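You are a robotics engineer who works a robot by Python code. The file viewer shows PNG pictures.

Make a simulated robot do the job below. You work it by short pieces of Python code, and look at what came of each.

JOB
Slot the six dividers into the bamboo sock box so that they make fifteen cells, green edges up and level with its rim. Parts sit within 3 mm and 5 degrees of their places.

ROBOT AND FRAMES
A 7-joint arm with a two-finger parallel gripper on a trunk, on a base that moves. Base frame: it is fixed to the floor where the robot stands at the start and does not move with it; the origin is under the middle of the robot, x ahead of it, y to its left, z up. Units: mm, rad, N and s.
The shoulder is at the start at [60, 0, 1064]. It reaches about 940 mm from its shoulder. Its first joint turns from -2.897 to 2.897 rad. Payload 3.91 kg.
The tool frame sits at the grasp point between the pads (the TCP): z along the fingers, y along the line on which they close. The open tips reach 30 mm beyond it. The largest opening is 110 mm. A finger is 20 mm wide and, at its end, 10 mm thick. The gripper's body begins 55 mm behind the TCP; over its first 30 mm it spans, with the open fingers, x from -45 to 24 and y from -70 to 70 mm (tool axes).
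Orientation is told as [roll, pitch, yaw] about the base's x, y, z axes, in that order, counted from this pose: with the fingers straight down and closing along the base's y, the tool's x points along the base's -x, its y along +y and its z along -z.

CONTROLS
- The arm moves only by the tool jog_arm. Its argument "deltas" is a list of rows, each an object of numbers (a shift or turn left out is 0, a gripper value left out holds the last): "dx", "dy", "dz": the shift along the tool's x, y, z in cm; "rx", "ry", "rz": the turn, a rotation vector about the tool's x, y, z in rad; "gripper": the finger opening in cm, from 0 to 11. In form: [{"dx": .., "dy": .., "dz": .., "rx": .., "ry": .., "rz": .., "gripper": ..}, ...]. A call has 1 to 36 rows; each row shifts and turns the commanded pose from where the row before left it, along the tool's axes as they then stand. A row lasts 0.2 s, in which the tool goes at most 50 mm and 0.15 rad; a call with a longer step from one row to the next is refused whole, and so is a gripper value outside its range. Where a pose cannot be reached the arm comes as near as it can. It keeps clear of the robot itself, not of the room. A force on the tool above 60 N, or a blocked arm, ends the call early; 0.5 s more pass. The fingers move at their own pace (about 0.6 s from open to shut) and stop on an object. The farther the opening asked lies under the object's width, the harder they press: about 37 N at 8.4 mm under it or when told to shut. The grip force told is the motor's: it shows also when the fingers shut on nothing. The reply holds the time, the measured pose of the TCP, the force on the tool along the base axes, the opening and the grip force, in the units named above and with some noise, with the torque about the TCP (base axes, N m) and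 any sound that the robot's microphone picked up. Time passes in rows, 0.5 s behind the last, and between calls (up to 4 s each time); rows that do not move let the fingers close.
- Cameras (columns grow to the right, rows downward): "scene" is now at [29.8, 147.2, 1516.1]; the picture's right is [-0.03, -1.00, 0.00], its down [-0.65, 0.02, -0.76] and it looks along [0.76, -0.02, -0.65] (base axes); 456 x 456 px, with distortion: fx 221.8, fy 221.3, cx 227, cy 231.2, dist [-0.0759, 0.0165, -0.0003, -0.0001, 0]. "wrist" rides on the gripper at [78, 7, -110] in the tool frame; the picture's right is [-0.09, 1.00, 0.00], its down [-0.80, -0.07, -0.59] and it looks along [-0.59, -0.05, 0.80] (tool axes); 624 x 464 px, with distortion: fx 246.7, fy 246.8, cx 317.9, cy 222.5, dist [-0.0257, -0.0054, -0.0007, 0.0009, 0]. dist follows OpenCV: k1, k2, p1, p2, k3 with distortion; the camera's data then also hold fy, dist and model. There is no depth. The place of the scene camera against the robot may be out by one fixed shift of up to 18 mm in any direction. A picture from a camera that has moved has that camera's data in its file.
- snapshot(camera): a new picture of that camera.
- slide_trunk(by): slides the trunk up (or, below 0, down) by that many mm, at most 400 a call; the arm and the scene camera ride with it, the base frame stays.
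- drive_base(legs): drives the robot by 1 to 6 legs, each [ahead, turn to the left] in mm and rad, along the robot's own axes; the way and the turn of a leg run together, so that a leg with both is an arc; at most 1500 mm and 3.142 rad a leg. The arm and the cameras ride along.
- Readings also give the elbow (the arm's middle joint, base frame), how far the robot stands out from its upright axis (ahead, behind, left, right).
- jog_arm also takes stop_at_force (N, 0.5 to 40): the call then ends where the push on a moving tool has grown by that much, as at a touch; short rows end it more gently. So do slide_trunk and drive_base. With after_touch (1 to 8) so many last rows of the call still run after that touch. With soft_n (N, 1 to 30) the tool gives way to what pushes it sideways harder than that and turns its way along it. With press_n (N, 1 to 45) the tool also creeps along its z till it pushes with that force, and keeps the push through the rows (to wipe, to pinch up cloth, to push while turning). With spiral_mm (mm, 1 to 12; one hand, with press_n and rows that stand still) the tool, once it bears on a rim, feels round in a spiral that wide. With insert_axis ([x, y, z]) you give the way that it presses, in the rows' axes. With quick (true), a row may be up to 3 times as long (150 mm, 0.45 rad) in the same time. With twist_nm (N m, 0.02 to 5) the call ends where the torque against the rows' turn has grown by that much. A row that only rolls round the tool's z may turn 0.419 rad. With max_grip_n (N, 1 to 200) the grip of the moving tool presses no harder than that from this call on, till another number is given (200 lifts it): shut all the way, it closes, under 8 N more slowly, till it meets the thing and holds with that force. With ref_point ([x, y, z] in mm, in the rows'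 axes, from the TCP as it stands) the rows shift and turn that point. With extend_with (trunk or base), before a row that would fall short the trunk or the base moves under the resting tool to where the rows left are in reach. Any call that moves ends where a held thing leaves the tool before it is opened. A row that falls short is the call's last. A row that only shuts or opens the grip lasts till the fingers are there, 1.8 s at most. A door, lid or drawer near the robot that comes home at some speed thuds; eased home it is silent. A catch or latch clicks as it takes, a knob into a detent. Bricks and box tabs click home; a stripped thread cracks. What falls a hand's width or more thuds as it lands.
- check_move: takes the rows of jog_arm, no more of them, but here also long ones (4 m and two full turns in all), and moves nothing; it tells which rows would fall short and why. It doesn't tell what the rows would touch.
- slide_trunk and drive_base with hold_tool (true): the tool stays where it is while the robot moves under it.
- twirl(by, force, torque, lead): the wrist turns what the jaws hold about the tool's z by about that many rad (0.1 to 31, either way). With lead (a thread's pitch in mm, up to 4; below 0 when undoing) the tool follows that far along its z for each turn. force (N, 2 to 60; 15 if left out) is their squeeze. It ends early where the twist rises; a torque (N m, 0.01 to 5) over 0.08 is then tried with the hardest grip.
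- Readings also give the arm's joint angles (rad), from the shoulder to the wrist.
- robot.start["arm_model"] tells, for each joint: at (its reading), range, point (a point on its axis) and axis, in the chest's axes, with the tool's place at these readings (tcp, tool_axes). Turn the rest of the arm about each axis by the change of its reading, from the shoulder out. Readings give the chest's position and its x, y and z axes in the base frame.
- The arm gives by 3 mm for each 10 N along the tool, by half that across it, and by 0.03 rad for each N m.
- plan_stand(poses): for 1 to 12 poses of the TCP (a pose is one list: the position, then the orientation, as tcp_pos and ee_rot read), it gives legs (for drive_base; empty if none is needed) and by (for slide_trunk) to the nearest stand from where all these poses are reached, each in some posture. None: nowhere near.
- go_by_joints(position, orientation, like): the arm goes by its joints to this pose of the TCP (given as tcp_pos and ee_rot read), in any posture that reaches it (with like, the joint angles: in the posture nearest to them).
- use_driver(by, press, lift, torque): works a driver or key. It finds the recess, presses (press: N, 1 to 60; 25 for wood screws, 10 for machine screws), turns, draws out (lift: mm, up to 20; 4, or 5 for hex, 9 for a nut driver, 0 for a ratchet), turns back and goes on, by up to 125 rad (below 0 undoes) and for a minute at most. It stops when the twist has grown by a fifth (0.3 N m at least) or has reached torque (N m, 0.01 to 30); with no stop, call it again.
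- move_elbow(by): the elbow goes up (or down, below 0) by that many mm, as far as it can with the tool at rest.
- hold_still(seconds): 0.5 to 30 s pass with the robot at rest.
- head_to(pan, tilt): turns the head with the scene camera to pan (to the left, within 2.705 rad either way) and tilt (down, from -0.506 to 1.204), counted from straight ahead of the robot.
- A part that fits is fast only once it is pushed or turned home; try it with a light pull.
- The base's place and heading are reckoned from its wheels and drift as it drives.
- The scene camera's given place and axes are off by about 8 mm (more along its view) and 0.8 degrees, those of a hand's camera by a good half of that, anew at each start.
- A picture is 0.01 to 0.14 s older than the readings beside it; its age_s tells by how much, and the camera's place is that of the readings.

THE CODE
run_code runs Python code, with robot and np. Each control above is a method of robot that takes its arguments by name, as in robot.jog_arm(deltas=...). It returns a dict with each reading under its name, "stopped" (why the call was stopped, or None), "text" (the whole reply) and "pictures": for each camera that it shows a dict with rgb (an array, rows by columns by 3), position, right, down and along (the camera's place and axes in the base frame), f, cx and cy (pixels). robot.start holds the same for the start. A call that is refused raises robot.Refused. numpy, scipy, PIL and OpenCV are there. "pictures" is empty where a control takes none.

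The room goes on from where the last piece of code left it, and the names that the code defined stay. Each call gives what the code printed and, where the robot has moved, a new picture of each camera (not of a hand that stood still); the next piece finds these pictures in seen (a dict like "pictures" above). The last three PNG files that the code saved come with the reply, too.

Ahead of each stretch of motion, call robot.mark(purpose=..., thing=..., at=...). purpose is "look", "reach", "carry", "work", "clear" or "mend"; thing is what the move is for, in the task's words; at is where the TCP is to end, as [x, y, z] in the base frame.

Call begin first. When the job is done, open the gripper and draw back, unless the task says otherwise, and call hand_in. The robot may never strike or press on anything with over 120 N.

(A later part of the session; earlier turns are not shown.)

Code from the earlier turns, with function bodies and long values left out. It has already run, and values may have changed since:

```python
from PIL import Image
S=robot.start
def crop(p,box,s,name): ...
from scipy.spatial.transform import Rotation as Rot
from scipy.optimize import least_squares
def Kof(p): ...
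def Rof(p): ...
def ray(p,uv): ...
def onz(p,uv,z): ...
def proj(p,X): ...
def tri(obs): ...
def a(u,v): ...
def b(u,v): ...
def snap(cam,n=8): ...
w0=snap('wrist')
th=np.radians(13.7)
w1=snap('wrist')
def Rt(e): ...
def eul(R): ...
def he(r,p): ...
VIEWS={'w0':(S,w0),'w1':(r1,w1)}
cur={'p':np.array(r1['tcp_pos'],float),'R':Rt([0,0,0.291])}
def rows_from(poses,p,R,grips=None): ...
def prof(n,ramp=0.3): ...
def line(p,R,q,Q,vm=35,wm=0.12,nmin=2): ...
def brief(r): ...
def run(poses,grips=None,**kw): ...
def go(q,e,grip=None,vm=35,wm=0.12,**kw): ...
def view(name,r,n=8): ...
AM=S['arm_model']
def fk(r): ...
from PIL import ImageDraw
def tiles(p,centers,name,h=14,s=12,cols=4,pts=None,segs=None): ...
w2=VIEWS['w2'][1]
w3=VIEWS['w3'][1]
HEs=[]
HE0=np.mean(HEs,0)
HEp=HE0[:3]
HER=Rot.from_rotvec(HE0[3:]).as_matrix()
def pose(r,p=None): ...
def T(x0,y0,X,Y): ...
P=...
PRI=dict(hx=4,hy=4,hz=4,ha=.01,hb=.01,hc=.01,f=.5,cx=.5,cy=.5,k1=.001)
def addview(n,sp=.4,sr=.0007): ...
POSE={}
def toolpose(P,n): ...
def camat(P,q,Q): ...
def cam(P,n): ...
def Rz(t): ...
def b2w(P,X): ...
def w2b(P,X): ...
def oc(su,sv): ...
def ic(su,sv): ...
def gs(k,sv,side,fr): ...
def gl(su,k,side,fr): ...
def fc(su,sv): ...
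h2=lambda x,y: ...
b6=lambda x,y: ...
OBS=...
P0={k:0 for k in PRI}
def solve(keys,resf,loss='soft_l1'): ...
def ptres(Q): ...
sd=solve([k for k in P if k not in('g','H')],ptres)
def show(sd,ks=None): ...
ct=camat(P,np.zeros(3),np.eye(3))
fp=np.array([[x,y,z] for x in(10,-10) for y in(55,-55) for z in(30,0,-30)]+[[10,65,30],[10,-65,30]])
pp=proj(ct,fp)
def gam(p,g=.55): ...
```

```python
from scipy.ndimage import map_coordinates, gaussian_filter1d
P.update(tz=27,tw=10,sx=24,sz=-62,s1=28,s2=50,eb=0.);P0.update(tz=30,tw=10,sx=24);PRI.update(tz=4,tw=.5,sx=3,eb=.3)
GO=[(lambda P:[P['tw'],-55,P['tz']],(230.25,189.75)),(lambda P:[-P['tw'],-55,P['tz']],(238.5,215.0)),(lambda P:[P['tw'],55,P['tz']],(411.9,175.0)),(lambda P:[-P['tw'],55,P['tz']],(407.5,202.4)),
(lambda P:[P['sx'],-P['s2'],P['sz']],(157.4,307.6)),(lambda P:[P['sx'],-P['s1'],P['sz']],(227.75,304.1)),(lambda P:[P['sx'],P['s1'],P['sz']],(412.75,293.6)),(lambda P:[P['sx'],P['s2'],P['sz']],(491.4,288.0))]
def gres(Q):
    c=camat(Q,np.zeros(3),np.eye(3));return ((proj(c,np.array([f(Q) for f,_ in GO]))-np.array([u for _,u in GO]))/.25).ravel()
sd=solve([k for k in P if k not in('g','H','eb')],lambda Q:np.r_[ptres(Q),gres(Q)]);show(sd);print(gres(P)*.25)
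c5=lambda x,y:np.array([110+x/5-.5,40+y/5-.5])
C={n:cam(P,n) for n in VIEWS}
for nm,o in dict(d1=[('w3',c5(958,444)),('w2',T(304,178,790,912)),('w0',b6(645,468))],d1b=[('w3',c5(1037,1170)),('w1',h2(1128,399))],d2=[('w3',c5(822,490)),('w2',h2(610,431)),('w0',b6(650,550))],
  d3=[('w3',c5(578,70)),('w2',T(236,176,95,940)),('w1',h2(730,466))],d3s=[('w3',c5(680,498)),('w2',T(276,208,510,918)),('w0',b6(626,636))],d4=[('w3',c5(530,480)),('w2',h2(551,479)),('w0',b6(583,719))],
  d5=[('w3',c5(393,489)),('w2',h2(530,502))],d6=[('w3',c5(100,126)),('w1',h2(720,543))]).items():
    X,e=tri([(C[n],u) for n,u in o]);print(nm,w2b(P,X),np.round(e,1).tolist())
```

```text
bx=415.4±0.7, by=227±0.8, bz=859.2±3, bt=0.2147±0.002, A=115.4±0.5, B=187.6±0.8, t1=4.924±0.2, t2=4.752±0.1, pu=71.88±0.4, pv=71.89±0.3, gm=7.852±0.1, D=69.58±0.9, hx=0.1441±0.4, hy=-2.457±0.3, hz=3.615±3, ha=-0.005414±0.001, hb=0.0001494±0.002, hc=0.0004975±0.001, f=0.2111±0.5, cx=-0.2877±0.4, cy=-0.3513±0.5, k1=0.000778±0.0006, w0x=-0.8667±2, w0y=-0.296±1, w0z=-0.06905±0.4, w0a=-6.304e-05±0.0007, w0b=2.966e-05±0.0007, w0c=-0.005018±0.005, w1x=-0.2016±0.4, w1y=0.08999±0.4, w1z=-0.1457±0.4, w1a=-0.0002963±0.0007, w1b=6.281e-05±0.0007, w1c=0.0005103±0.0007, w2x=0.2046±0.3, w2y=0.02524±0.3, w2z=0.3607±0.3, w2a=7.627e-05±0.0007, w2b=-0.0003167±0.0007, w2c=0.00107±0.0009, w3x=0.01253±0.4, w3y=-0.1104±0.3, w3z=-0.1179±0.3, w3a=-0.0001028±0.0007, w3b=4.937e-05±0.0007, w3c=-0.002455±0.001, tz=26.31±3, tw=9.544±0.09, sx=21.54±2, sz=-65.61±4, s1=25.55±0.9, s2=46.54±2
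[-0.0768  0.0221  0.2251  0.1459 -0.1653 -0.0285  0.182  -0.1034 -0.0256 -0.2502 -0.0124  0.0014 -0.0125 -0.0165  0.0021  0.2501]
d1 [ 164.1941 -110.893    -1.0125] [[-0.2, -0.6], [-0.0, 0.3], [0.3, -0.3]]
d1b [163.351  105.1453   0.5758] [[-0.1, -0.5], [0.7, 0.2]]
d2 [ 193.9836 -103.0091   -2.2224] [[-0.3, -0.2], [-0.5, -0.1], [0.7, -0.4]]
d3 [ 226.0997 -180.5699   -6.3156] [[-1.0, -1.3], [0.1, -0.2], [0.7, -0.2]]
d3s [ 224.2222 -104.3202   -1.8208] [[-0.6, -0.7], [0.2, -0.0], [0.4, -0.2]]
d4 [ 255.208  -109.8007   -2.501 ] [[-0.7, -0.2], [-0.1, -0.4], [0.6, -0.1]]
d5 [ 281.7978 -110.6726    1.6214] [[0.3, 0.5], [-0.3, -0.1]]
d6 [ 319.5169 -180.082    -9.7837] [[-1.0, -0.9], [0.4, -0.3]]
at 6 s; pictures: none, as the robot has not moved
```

```python
P.update(T=4.,LL=364,LS=219,sm=8,DH=69,gin=0.)
KIND={1:'S',2:'S',3:'L',4:'S',5:'S',6:'L'}
for i,v in zip(range(1,7),(-2,6,2,0,-1,2)):
    P.update({f'd{i}u':164+30*(i-1),f'd{i}v':v,f'd{i}t':0.,f'd{i}l':0.});PRI[f'd{i}l']=.01
P['dz']=-1.5
RACK={n:[1,2,3,4,5,6] for n in VIEWS};INBOX={n:[] for n in VIEWS};OPEN={n:110 for n in VIEWS};HELD={}
def dframe(Q,i):
    return b2w(Q,[Q[f'd{i}u'],Q[f'd{i}v'],Q['dz']]),Rz(Q['bt']+Q[f'd{i}t'])@Rot.from_rotvec([0,Q[f'd{i}l'],0]).as_matrix()
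def dedges(Q,kind):
    # local: x thickness, y length, z up (0 = top)
    t=Q['T']/2;L=Q['L'+kind]/2;E=[]
    if kind=='L':
        c=[k*Q['pv'] for k in(-1.5,-.5,.5,1.5)];s=Q['sm']/2
        sg=list(zip([-L]+[x+s for x in c],[x-s for x in c]+[L]))
    else: sg=[(-L,L)]
    for y0,y1 in sg:
        for x in(-t,t):E.append(('top',[x,y0,0],[x,y1,0]))
        for y in(y0,y1):E.append(('end',[-t,y,0],[t,y,0]))
    return E
def bedges(Q):
    A,B,t1,t2,pu,pv,gm,g,D=[Q[k] for k in('A','B','t1','t2','pu','pv','gm','g','D')];a=A-t1-t2;b=B-t1-t2;E=[]
    for s in(-1,1):
        E.append(('out',[s*A,-B,0],[s*A,B,0]));E.append(('out',[-A,s*B,0],[A,s*B,0]))
        c=[k*pv for k in(-1.5,-.5,.5,1.5)]
        for y0,y1 in zip([-b]+[x+gm/2 for x in c],[x-gm/2 for x in c]+[b]):E.append(('in',[s*a,y0,0],[s*a,y1,0]))
        for y in c:
            E.append(('back',[s*(A-t1),y-gm/2,0],[s*(A-t1),y+gm/2,0]))
            for k in(-1,1):
                E.append(('gv',[s*a,y+k*g/2,-10],[s*a,y+k*g/2,-62]));E.append(('mouth',[s*a,y+k*gm/2,0],[s*(A-t1),y+k*gm/2,0]))
        c=[k*pu for k in(-.5,.5)]
        for y0,y1 in zip([-a]+[x+gm/2 for x in c],[x-gm/2 for x in c]+[a]):E.append(('in',[y0,s*b,0],[y1,s*b,0]))
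        for y in c:
            E.append(('back',[y-gm/2,s*(B-t1),0],[y+gm/2,s*(B-t1),0]))
            for k in(-1,1):
                E.append(('gv',[y+k*g/2,s*b,-10],[y+k*g/2,s*b,-62]));E.append(('mouth',[y+k*gm/2,s*b,0],[y+k*gm/2,s*(B-t1),0]))
    return E
def alledges(Q):
    E=bedges(Q);tags=[(0,e[0]) for e in E];X=[b2w(Q,np.array([e[1:] for e in E]))]
    for i in range(1,7):
        o,R=dframe(Q,i);E=dedges(Q,KIND[i]);tags+=[(i,e[0]) for e in E];X.append(np.array([e[1:] for e in E])@R.T+o)
    return tags,np.concatenate(X)
def hit(o,X,c,R,lo,hi):
    a=(o-c)@R;d=(X-o)@R
    with np.errstate(all='ignore'):
        t0=(np.array(lo)-a)/d;t1=(np.array(hi)-a)/d
    tn=np.minimum(t0,t1).max(1);tf=np.maximum(t0,t1).min(1)
    return (tn<tf)&(tn<1)&(tf>0)
def occl(Q,n,X,owner):
    c=cam(Q,n);o=c['position'];q,R=toolpose(Q,n);h=OPEN[n]/2
    m=hit(o,X,q,R,[-13,h-2,-60],[13,h+13,30])|hit(o,X,q,R,[-13,-h-13,-60],[13,-h+2,30])|hit(o,X,q,R,[-13,h,-60],[13,h+20,8])|hit(o,X,q,R,[-13,-h-20,-60],[13,-h,8])|hit(o,X,q,R,[-17,h-4,-70],[17,h+20,-42])|hit(o,X,q,R,[-17,-h-20,-70],[17,-h+4,-42])
    uv=proj(c,X);m|=(uv[:,0]<4)|(uv[:,0]>619)|(uv[:,1]<4)|((uv[:,1]>290-uv[:,0]*.058)&(uv[:,0]>100)&(uv[:,0]<560))|(uv[:,1]>340)|((X-o)@c['along']<.5*np.linalg.norm(X-o,axis=1))
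    bo=b2w(Q,[0,0,0]);bR=Rz(Q['bt']);A,B=Q['A'],Q['B'];w=Q['t1']+Q['t2'];e=.15 if owner==0 else -2
    for lo,hi in[([A-w,-B],[A,B]),([-A,-B],[-A+w,B]),([-A,B-w],[A,B]),([-A,-B],[A,-B+w])]:
        m|=hit(o,X,bo,bR,[lo[0]+e,lo[1]+e,-75],[hi[0]-e,hi[1]-e,-e])
    for i in RACK[n]:
        if i!=owner:
            d,R2=dframe(Q,i);L=Q['L'+KIND[i]]/2+2;m|=hit(o,X,d,R2,[-4,-L,-70],[4,L,1.5])
    for k,x in INBOX[n]:
        if (k,x)==owner:continue
        m|=hit(o,X,bo,bR,[x-5,-B+2,-70],[x+5,B-2,1]) if k=='L' else hit(o,X,bo,bR,[-A+2,x-5,-70],[A-2,x+5,1])
    if n in HELD and owner!='held':
        L=Q['L'+HELD[n]]/2+4;m|=hit(o,X,q,R,[-L,-5,-3],[L,5,80])
    return m
def measure(img,uv,nr,rng,thr=4,tl=1):
    s=np.arange(-rng-2,rng+2.01,.125);tg=np.array([-nr[1],nr[0]])
    pts=uv[None,None]+s[:,None,None]*nr+np.linspace(-tl,tl,3)[None,:,None]*tg
    pr=np.stack([map_coordinates(img[k],[pts[...,1],pts[...,0]],order=3,prefilter=False,mode='nearest').mean(1) for k in range(3)],1)
    g=gaussian_filter1d(pr,3,axis=0,order=1)*8;m=np.linalg.norm(g*np.array([.55,.77,.33]),axis=1)
    ok=np.where((np.abs(s)<=rng)&(m>np.roll(m,1))&(m>=np.roll(m,-1))&(m>thr))[0]
    if not len(ok):return None
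    j=ok[np.argmax(m[ok]*np.exp(-(s[ok]/rng)**2))]
    if m[j]<.4*m.max():return None
    d=s[j]+.125*.5*(m[j-1]-m[j+1])/(m[j-1]-2*m[j]+m[j+1])
    return d,m[j],np.sign(g[j]@[.3,.59,.11])
from scipy.ndimage import spline_filter
SPL={}
def spl(n):
    if n not in SPL:SPL[n]=[spline_filter(VIEWS[n][1]['rgb'][...,k]) for k in range(3)]
    return SPL[n]
def collect(n,rng,tags=None,E=None):
    if tags is None:tags,E=alledges(P)
    c=cam(P,n);out=[]
    for j,((ow,tg),(X0,X1)) in enumerate(zip(tags,E)):
        if isinstance(ow,int) and ow and ow not in RACK[n]:continue
        L=np.linalg.norm(X1-X0);short=tg in('end','back','mouth')
        ts=np.array([.5]) if short else np.linspace(3/L,1-3/L,max(2,int(L/5)))
        X=X0+ts[:,None]*(X1-X0);vis=~occl(P,n,X,ow)
        if tg=='gv':
            xb=w2b(P,X0);k=0 if abs(abs(xb[0])-(P['A']-P['t1']-P['t2']))<.01 else 1
            cb=w2b(P,c['position'])-xb
            if -np.sign(xb[k])*cb[k]/np.linalg.norm(cb)<.2:continue
        for t,x in zip(ts[vis],X[vis]):
            u=proj(c,[x,x+(X1-X0)/L]);d=u[1]-u[0];pl=np.linalg.norm(d);d/=pl;nr=np.array([-d[1],d[0]])
            if short and pl*L<2.5:continue
            m=measure(spl(n),u[0],nr,rng,tl=min(1.5,.2*pl*L))
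            if m:out.append((j,t,*(u[0]+m[0]*nr),*nr,m[2],min(1,m[1]/20)*(1.3 if short else .7)))
    return np.array(out)
ED={}
def eres1(Q,n,E,M):
    j=M[:,0].astype(int);X=E[j,0]+M[:,1:2]*(E[j,1]-E[j,0])
    return (((proj(cam(Q,n),X)-M[:,2:4])*M[:,4:6]).sum(1)-Q['eb']*M[:,6])
def eres(Q,ns=None):
    E=alledges(Q)[1];return np.concatenate([eres1(Q,n,E,ED[n])*ED[n][:,7]/.25 for n in (ns or ED)])
def overlay(n,name,box=(0,0,624,320),s=2.5,E=None):
    im=Image.fromarray(VIEWS[n][1]['rgb'].astype(np.uint8)).crop(box);im=im.resize((int(im.width*s),int(im.height*s)),Image.BICUBIC);d=ImageDraw.Draw(im)
    E=alledges(P)[1];M=ED[n];e=eres1(P,n,E,M)
    for m,x in zip(M,e):
        u=(m[2:4]+x*m[4:6]-box[:2]+.5)*s;d.ellipse((u[0]-1.2,u[1]-1.2,u[0]+1.2,u[1]+1.2),fill=(0,0,255) if abs(x)<.5 else(255,0,0))
    im.save(name)
FIX=['H','DH','gin']
for rng in(2,1.5,1.2,1.0):
    for n in VIEWS:ED[n]=collect(n,rng)
    sd=solve([k for k in P if k not in FIX],lambda Q:np.r_[ptres(Q)*.6,gres(Q),eres(Q)],loss='cauchy')
    print({n:(len(ED[n]),round(float(np.median(np.abs(eres1(P,n,alledges(P)[1],ED[n])))),3)) for n in ED})
show(sd)
overlay('w3','a.png');overlay('w2','b.png');overlay('w1','c.png',(324,0,624,290),4)
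```

```text
{'w0': (470, 0.081), 'w1': (462, 0.11), 'w2': (733, 0.072), 'w3': (725, 0.096)}
{'w0': (479, 0.078), 'w1': (443, 0.094), 'w2': (729, 0.066), 'w3': (741, 0.095)}
{'w0': (463, 0.072), 'w1': (448, 0.097), 'w2': (729, 0.069), 'w3': (753, 0.089)}
{'w0': (459, 0.072), 'w1': (449, 0.097), 'w2': (727, 0.068), 'w3': (753, 0.089)}
bx=415.6±0.8, by=227±1, bz=859.1±4, bt=0.2124±0.001, A=115.6±0.6, B=187.4±0.9, t1=4.878±0.06, t2=4.931±0.06, pu=71.76±0.4, pv=71.82±0.4, gm=8.218±0.09, g=4.595±0.1, D=69.22±1, hx=0.2212±0.2, hy=-2.544±0.2, hz=3.521±4, ha=-0.004835±0.0007, hb=6.685e-06±0.001, hc=0.0004473±0.001, f=0.3156±0.3, cx=-0.5761±0.2, cy=-0.2756±0.3, k1=-3.087e-05±0.0003, w0x=-1.338±1, w0y=-1.125±1, w0z=0.03697±0.3, w0a=9.693e-05±0.0006, w0b=-1.65e-05±0.0006, w0c=-0.003709±0.0008, w1x=-0.7232±0.6, w1y=0.5812±0.5, w1z=-0.01617±0.3, w1a=-0.0003167±0.0006, w1b=0.0002375±0.0006, w1c=0.0004746±0.0006, w2x=0.3666±0.4, w2y=0.03024±0.3, w2z=0.1669±0.2, w2a=-0.0001487±0.0005, w2b=4.506e-05±0.0005, w2c=7.912e-05±0.0006, w3x=0.1203±0.4, w3y=-0.6483±0.5, w3z=-0.191±0.3, w3a=0.0005317±0.0006, w3b=-0.0002921±0.0005, w3c=-0.007176±0.0006, tz=26.34±4, tw=9.551±0.09, sx=22.03±1, sz=-66±4, s1=25.36±0.6, s2=46.21±1, eb=0.04352±0.02, T=4.407±0.06, LL=362.6±2, LS=220±1, sm=8.076±0.2, d1u=164.6±0.8, d1v=-0.008173±0.2, d1t=-3.115e-05±0.0007, d1l=-0.001049±0.01, d2u=194.6±1, d2v=7.314±0.2, d2t=-0.007184±0.0008, d2l=-0.0004139±0.01, d3u=224.4±1, d3v=-0.06367±0.2, d3t=-0.0002734±0.0006, d3l=-0.0005134±0.01, d4u=254.4±1, d4v=0.03053±0.3, d4t=-6.7e-05±0.001, d4l=-0.002637±0.01, d5u=284.2±1, d5v=-0.2267±0.3, d5t=0.000167±0.001, d5l=-0.003376±0.01, d6u=314.1±2, d6v=0.347±0.2, d6t=0.0003164±0.001, d6l=0.001496±0.01, dz=-1.716±0.1
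at 6 s; pictures: a.png, b.png, c.png
```

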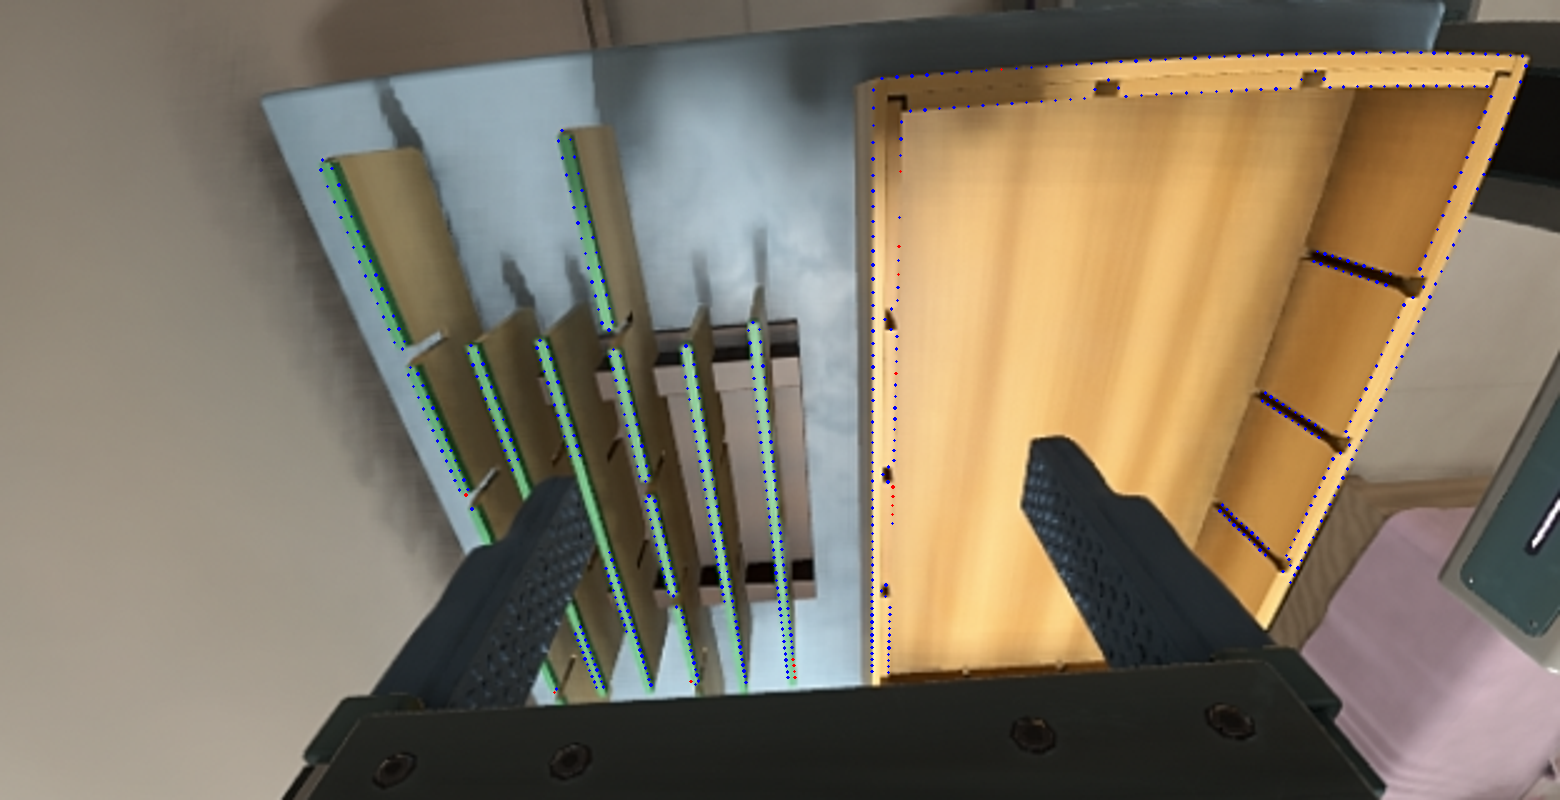

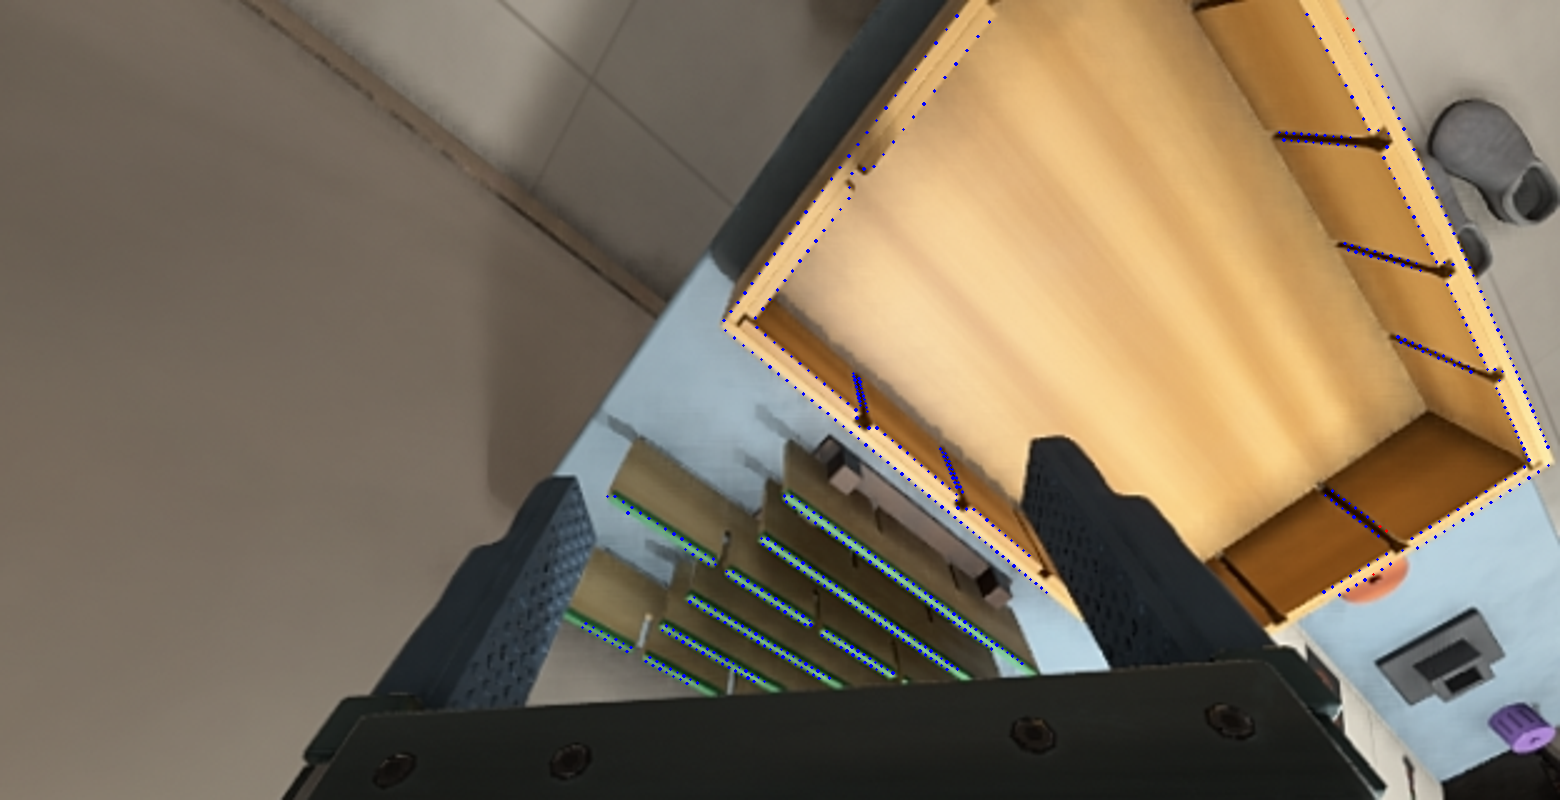

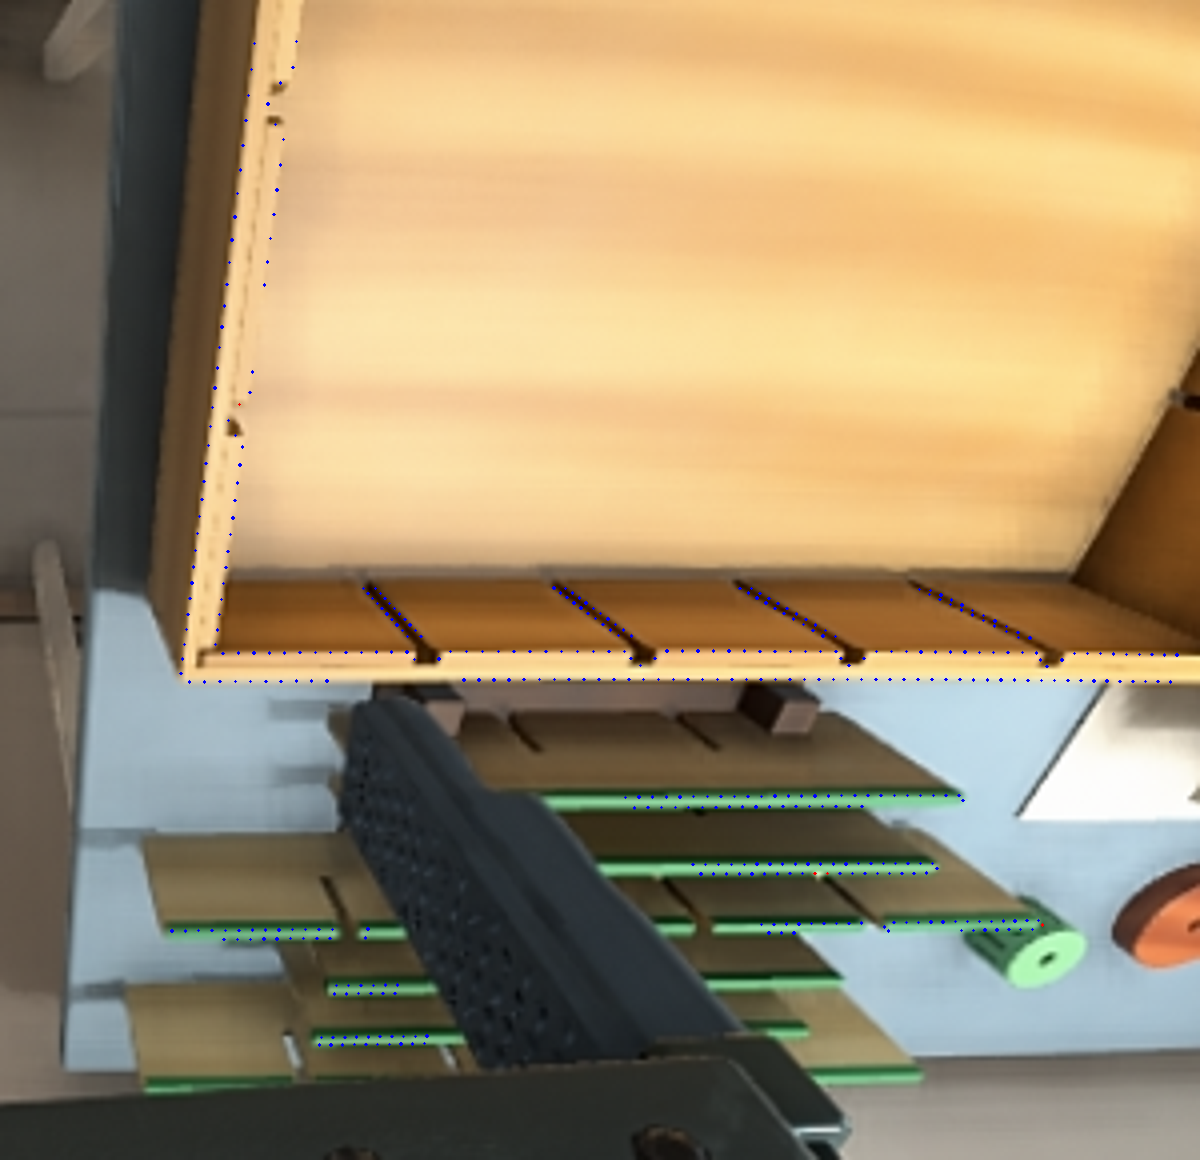

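```python
def fitview(n,free=True):
    ks=[n+k for k in 'xyzabc'];old={k:PRI[k] for k in ks}
    if free:
        for k in ks:PRI[k]=3 if k[-1] in 'xyz' else .01
    for rng in(3,1.5,1.):
        ED[n]=collect(n,rng);sd=solve(ks,lambda Q:eres(Q,[n]),loss='cauchy')
    PRI.update(old);show(sd);print(n,len(ED[n]),np.median(np.abs(eres1(P,n,alledges(P)[1],ED[n]))))
STATE=dict(rack=[1,2,3,4,5,6],inbox=[],held=None)
def newview(n,r):
    p=view(n,r);addview(n);RACK[n]=list(STATE['rack']);INBOX[n]=list(STATE['inbox']);OPEN[n]=r['opening'];SPL.pop(n,None)
    if STATE['held']:HELD[n]=STATE['held']
    return p
p=newview('w3s',VIEWS['w3'][0]);print(p['position'],w3['position'],p['age_s'],w3['age_s'],w2['age_s'],np.abs(p['rgb']-w3['rgb']).mean())
fitview('w3');fitview('w3s');fitview('w2');fitview('w1')
```

```text
[ 592.3   81.7 1121.7] [ 592.3   81.7 1121.7] 0.123 0.123 0.12 0.38020703815760387
w3x=0.109±0.07, w3y=-0.7019±0.08, w3z=-0.1917±0.05, w3a=0.0008126±0.0005, w3b=-0.0003246±0.0003, w3c=-0.00722±0.0002
w3 759 0.08941628847194821
w3sx=0.1075±0.07, w3sy=-0.7009±0.08, w3sz=-0.1907±0.05, w3sa=0.0008127±0.0005, w3sb=-0.00033±0.0003, w3sc=-0.007215±0.0002
w3s 759 0.09104962521418716
w2x=0.3878±0.1, w2y=0.04781±0.09, w2z=0.1705±0.08, w2a=-0.0002288±0.0005, w2b=0.0001191±0.0004, w2c=0.0001081±0.0002
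w2 731 0.06870466008425785
w1x=-0.7392±0.2, w1y=0.6298±0.1, w1z=0.1008±0.3, w1a=-0.0006306±0.0007, w1b=0.0002806±0.0009, w1c=0.0004445±0.0003
w1 449 0.09062068503034992
at 6 s; pictures: none, as the robot has not moved
```

```python
for k in 'xyzabc':P.pop('w3s'+k);PRI.pop('w3s'+k)
ED.pop('w3s');VIEWS.pop('w3s')
PRI['w3c']=.006;PRI['w2c']=.004
def go(q,R,grip=None,vm=35,wm=0.12,still=1,nmin=2,**kw):
    L=line(cur['p'],cur['R'],np.array(q,float),R,vm,wm,nmin);L+=[L[-1]]*still
    return run(L,[grip]*len(L),**kw)
def rel(n):
    q,Q=toolpose(P,n);e=eul(Rz(-P['bt'])@Q);print(n,'tool in box frame',w2b(P,q),'eul',e,'yaw-90',e[2]-np.pi/2);return q,Q
YL=P['bt']+np.pi/2
g=b2w(P,[P['d3u'],P['d3v'],-8])
robot.mark(purpose='reach',thing='long divider',at=g.tolist())
r=go(g+[0,0,52],Rt([0,0,YL]),grip=1.6,vm=30)
p=newview('w4',r);fitview('w4');rel('w4');print(POSE['w4'][0],eul(POSE['w4'][1]));overlay('w4','a.png')
```

```text
t 7.8 p [634.5, 273.5, 902.7] e [-0.001, 0.006, 1.78] F [0.3, -0.5, 0.4] M [0.02, 0.05, 0.02] op 15.8 0.2 q [-0.023, 0.798, 0.195, 1.484, -0.187, 0.88, -1.211] chest [46.8, 6.4, 1063.3] STOP None
   cmd [634.9895 274.2503 903.1337] [0.     0.     1.7832]
w4x=0.7696±0.03, w4y=-1.065±0.07, w4z=0.4478±0.04, w4a=-0.0006761±0.0006, w4b=0.001158±0.0003, w4c=-0.001187±0.0003
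w4 432 0.14142450084360902
w4 tool in box frame [225.5545  -2.3433  43.3974] eul [0.0021 0.0058 1.5683] yaw-90 -0.0025329008021408583
[635.7963 273.3233 902.0833] [0.0008 0.0053 1.7818]
at 8 s; pictures: scene, wrist, a.png
```

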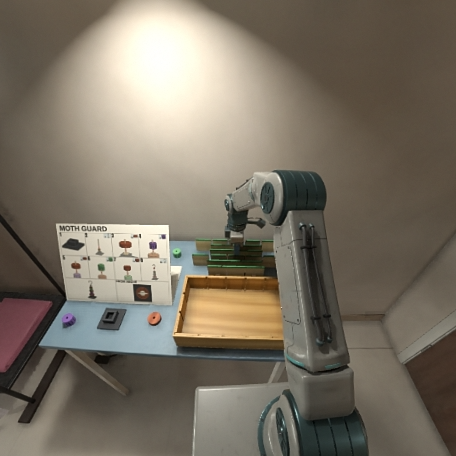

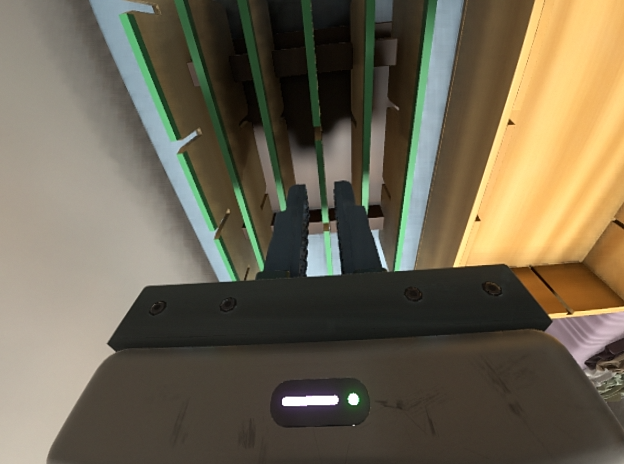

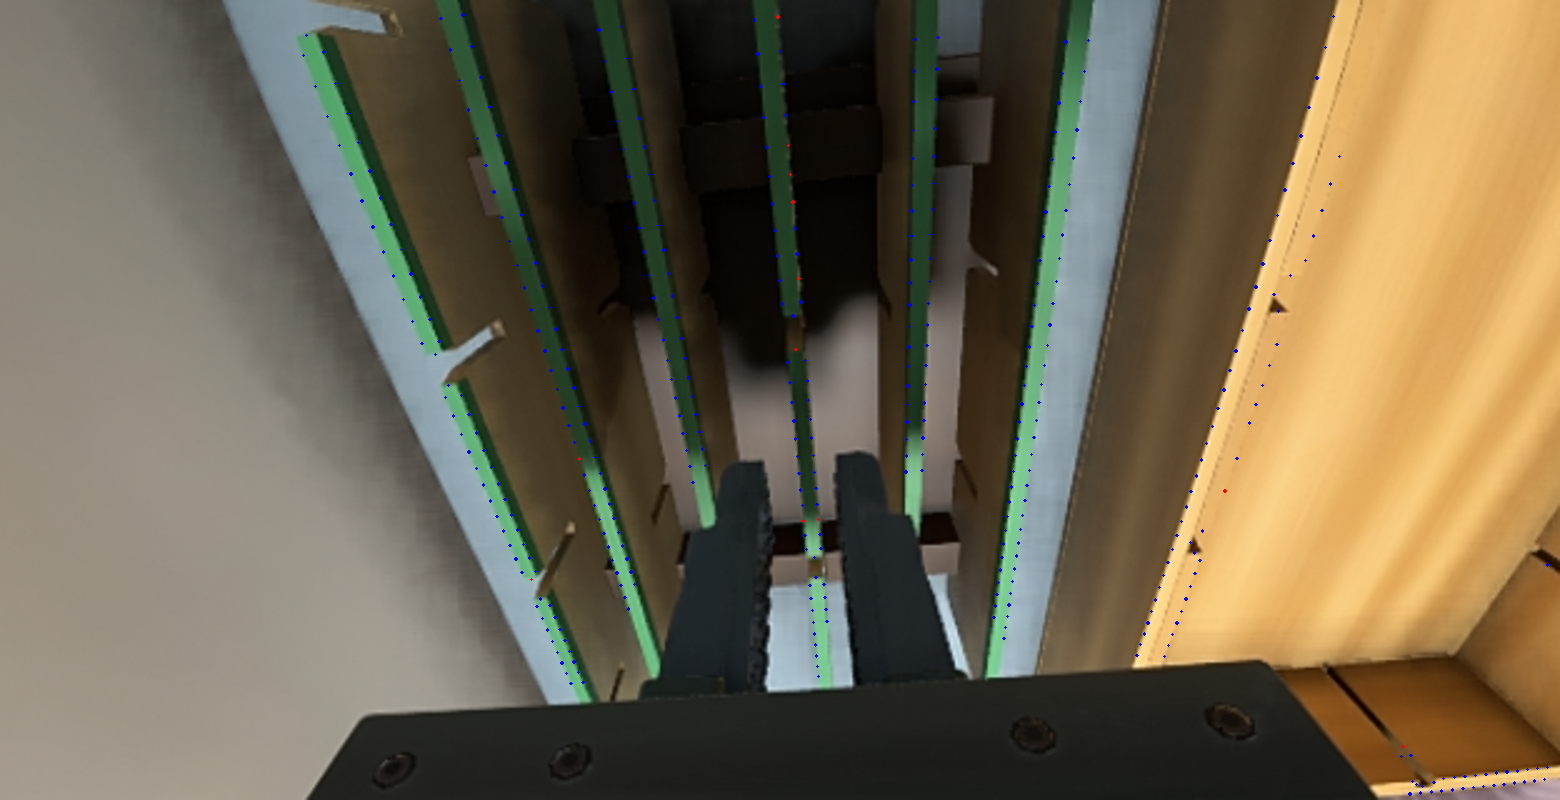

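```python
def fullfit(its=(1.2,1.0),names=None,fix=()):
    for rng in its:
        for n in (names or []):ED[n]=collect(n,rng)
        sd=solve([k for k in P if k not in FIX and k not in fix],lambda Q:np.r_[ptres(Q)*.6,gres(Q),eres(Q)],loss='soft_l1')
    show(sd);print({n:(len(ED[n]),round(float(np.median(np.abs(eres1(P,n,alledges(P)[1],ED[n])))),3)) for n in ED})
FIX+=[f'd{i}l' for i in range(1,7)]
for i in range(1,7):P[f'd{i}l']=0
fullfit((1.0,),['w4'])
q,Q=rel('w4')
def corr(n,q,Q):
    """command that brings the really seen pose of view n to q,Q"""
    a,A=toolpose(P,n);return cur['p']+(q-a),Q@A.T@cur['R']
```

```text
bx=414.9±0.4, by=227.5±0.4, bz=858.2±3, bt=0.2143±0.001, A=115.9±0.2, B=188±0.4, t1=4.882±0.05, t2=4.946±0.05, pu=71.96±0.2, pv=72±0.1, gm=8.282±0.07, g=4.635±0.09, D=69.44±1, hx=0.3064±0.2, hy=-2.645±0.2, hz=3.654±3, ha=-0.004729±0.0006, hb=-0.0002041±0.001, hc=-0.0003416±0.001, f=0.3101±0.3, cx=-0.6581±0.2, cy=-0.3066±0.3, k1=-0.0001231±0.0003, w0x=-1.516±0.6, w0y=-1.72±0.5, w0z=0.0533±0.3, w0a=0.0001498±0.0005, w0b=-7.417e-05±0.0006, w0c=-0.002759±0.0008, w1x=-0.8733±0.4, w1y=0.5313±0.3, w1z=-0.04273±0.3, w1a=-0.0003272±0.0005, w1b=0.0002102±0.0006, w1c=0.001571±0.0007, w2x=0.146±0.3, w2y=0.1953±0.3, w2z=0.1421±0.2, w2a=-0.0003911±0.0005, w2b=-7.002e-05±0.0005, w2c=0.001163±0.0007, w3x=0.02871±0.3, w3y=-0.2748±0.2, w3z=-0.3153±0.2, w3a=0.0005026±0.0005, w3b=-0.0004735±0.0005, w3c=-0.006196±0.0007, tz=26.48±3, tw=9.558±0.09, sx=22.46±1, sz=-66.15±3, s1=25.2±0.6, s2=45.91±1, eb=0.05194±0.01, T=4.384±0.03, LL=363.3±0.8, LS=220.5±0.6, sm=8.311±0.1, d1u=165±0.3, d1v=-0.1291±0.2, d1t=6.301e-05±0.0005, d2u=195.1±0.4, d2v=7.21±0.2, d2t=-0.007262±0.0006, d3u=224.9±0.5, d3v=-0.1726±0.1, d3t=-0.0001057±0.0005, d4u=255±0.5, d4v=-0.1078±0.3, d4t=0.0003396±0.0008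, d5u=285±0.6, d5v=-0.3699±0.3, d5t=0.0003106±0.0007, d6u=315±0.6, d6v=0.01996±0.1, d6t=0.0002404±0.0008, dz=-1.51±0.08, w4x=0.5333±0.3, w4y=-0.3797±0.3, w4z=0.1452±0.3, w4a=5.11e-05±0.0006, w4b=4.018e-05±0.0005, w4c=-0.000409±0.0006
{'w0': (459, 0.069), 'w1': (449, 0.099), 'w2': (731, 0.069), 'w3': (759, 0.089), 'w4': (432, 0.104)}
w4 tool in box frame [226.0516  -2.6859  44.0682] eul [0.0008 0.0053 1.5671] yaw-90 -0.003701267079186721
at 8 s; pictures: none, as the robot has not moved
```

```python
YL=P['bt']+np.pi/2
g=b2w(P,[P['d3u'],P['d3v'],-7])
r=go(*corr('w4',g,Rt([0,0,YL])),vm=15)
p=newview('w5',r);fitview('w5');rel('w5');print(POSE['w5'][0],eul(POSE['w5'][1]));overlay('w5','a.png')
```

```text
t 9.3 p [632.7, 277.7, 852.0] e [0.0, -0.006, 1.782] F [-0.3, -0.4, -0.6] M [-0.06, -0.01, -0.04] op 15.8 0.0 q [-0.033, 0.88, 0.188, 1.492, -0.199, 0.787, -1.196] chest [46.8, 6.4, 1063.3] STOP None
   cmd [633.3447 276.4644 852.0655] [-0.0008 -0.0053  1.7869]
w5x=-0.09977±0.02, w5y=-0.04528±0.05, w5z=-0.4429±0.03, w5a=-0.0008728±0.0005, w5b=0.001209±0.0003, w5c=-0.0007267±0.0002
w5 310 0.12912821078931125
w5 tool in box frame [224.8039   2.7532  -7.2146] eul [ 0.0013 -0.0041  1.5668] yaw-90 -0.004030764578691448
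[634.0533 278.0382 851.3885] [-0.     -0.0047  1.7818]
at 9 s; pictures: scene, wrist, a.png
```

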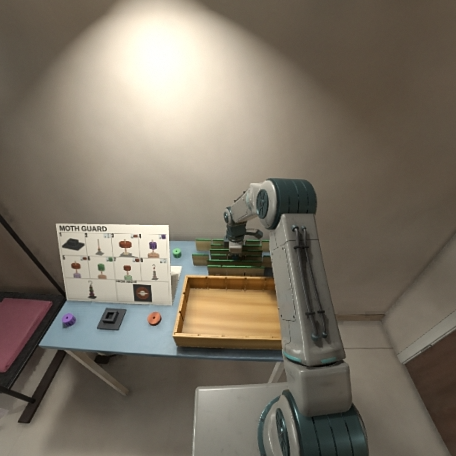

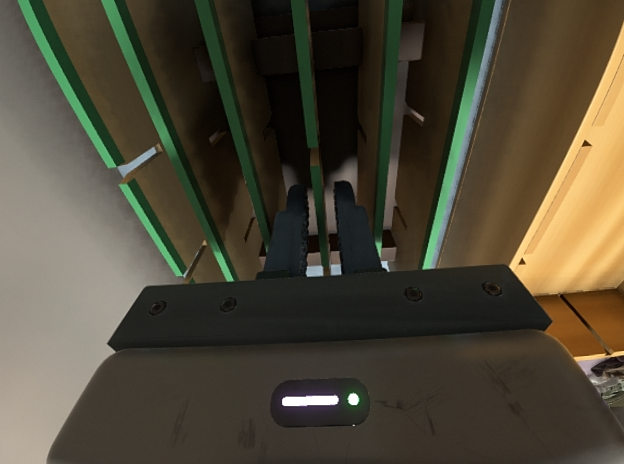

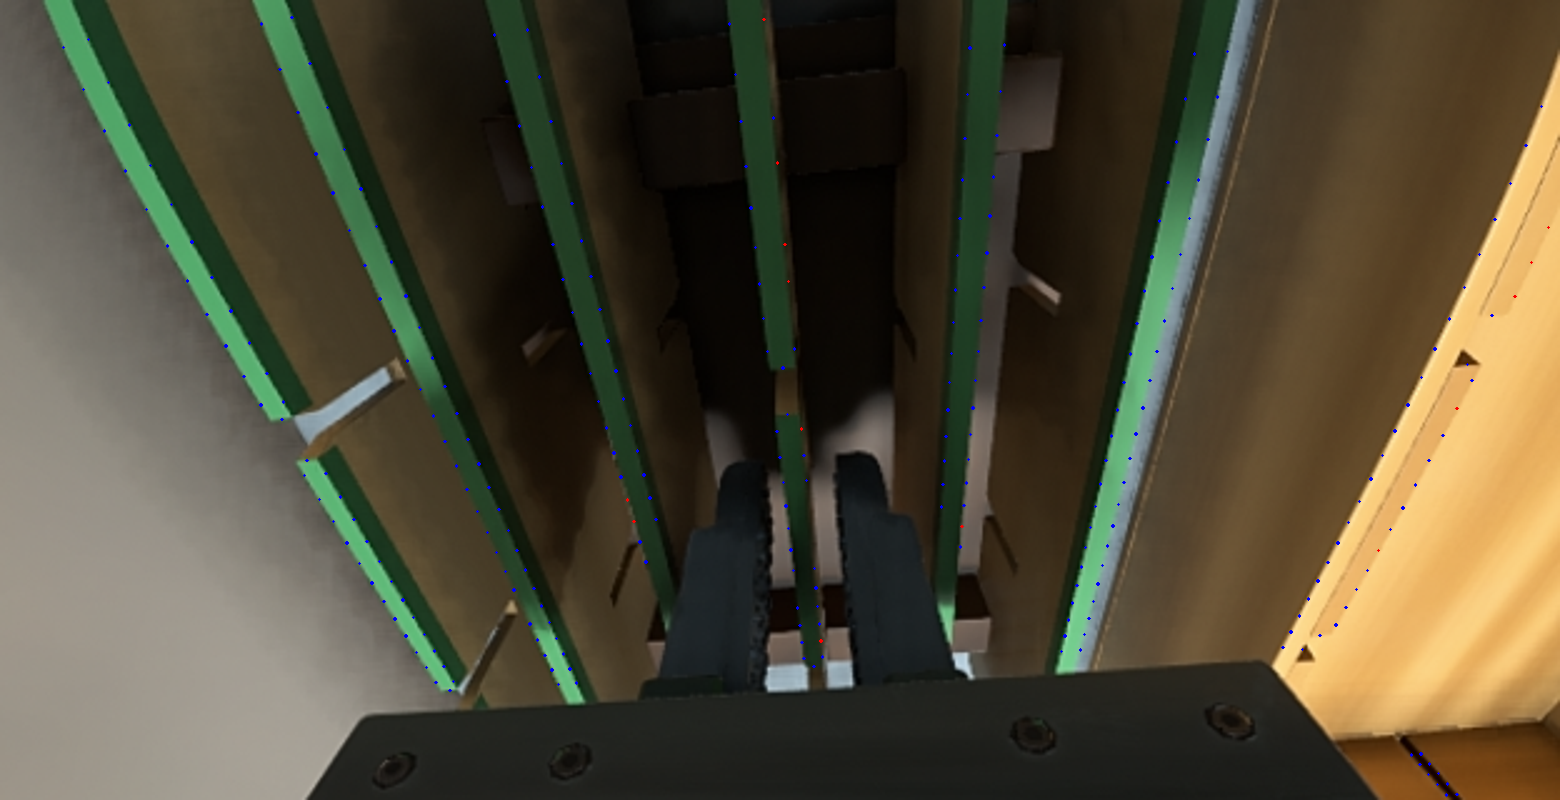

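```python
def grip(g,n=1,**kw): return run([(cur['p'],cur['R'])]*n,[g]*n,**kw)
r=grip(0.0,2)
STATE['rack'].remove(3);STATE['held']='L'
p=newview('w6',r);fitview('w6');rel('w6');print(POSE['w6'][0],eul(POSE['w6'][1]));overlay('w6','a.png')
```

```text
t 10.1 p [632.7, 278.0, 851.8] e [-0.001, -0.006, 1.788] F [0.2, -0.1, 1.1] M [-0.01, 0.03, -0.06] op 3.4 36.8 q [-0.031, 0.881, 0.19, 1.492, -0.201, 0.787, -1.203] chest [46.9, 6.4, 1063.3] STOP None
   cmd [633.3447 276.4644 852.0655] [-0.0008 -0.0053  1.7869]
w6x=-0.1444±0.02, w6y=0.5012±0.06, w6z=-0.3338±0.03, w6a=-0.0007639±0.0005, w6b=0.0006255±0.0004, w6c=0.0006741±0.0002
w6 282 0.12197754423846974
w6 tool in box frame [224.8504   3.1794  -7.4896] eul [ 0.0011 -0.004   1.5755] yaw-90 0.004720464656220891
[634.0527 277.9181 851.0044] [ 0.0003 -0.0046  1.7892]
at 10 s; pictures: scene, wrist, a.png
```

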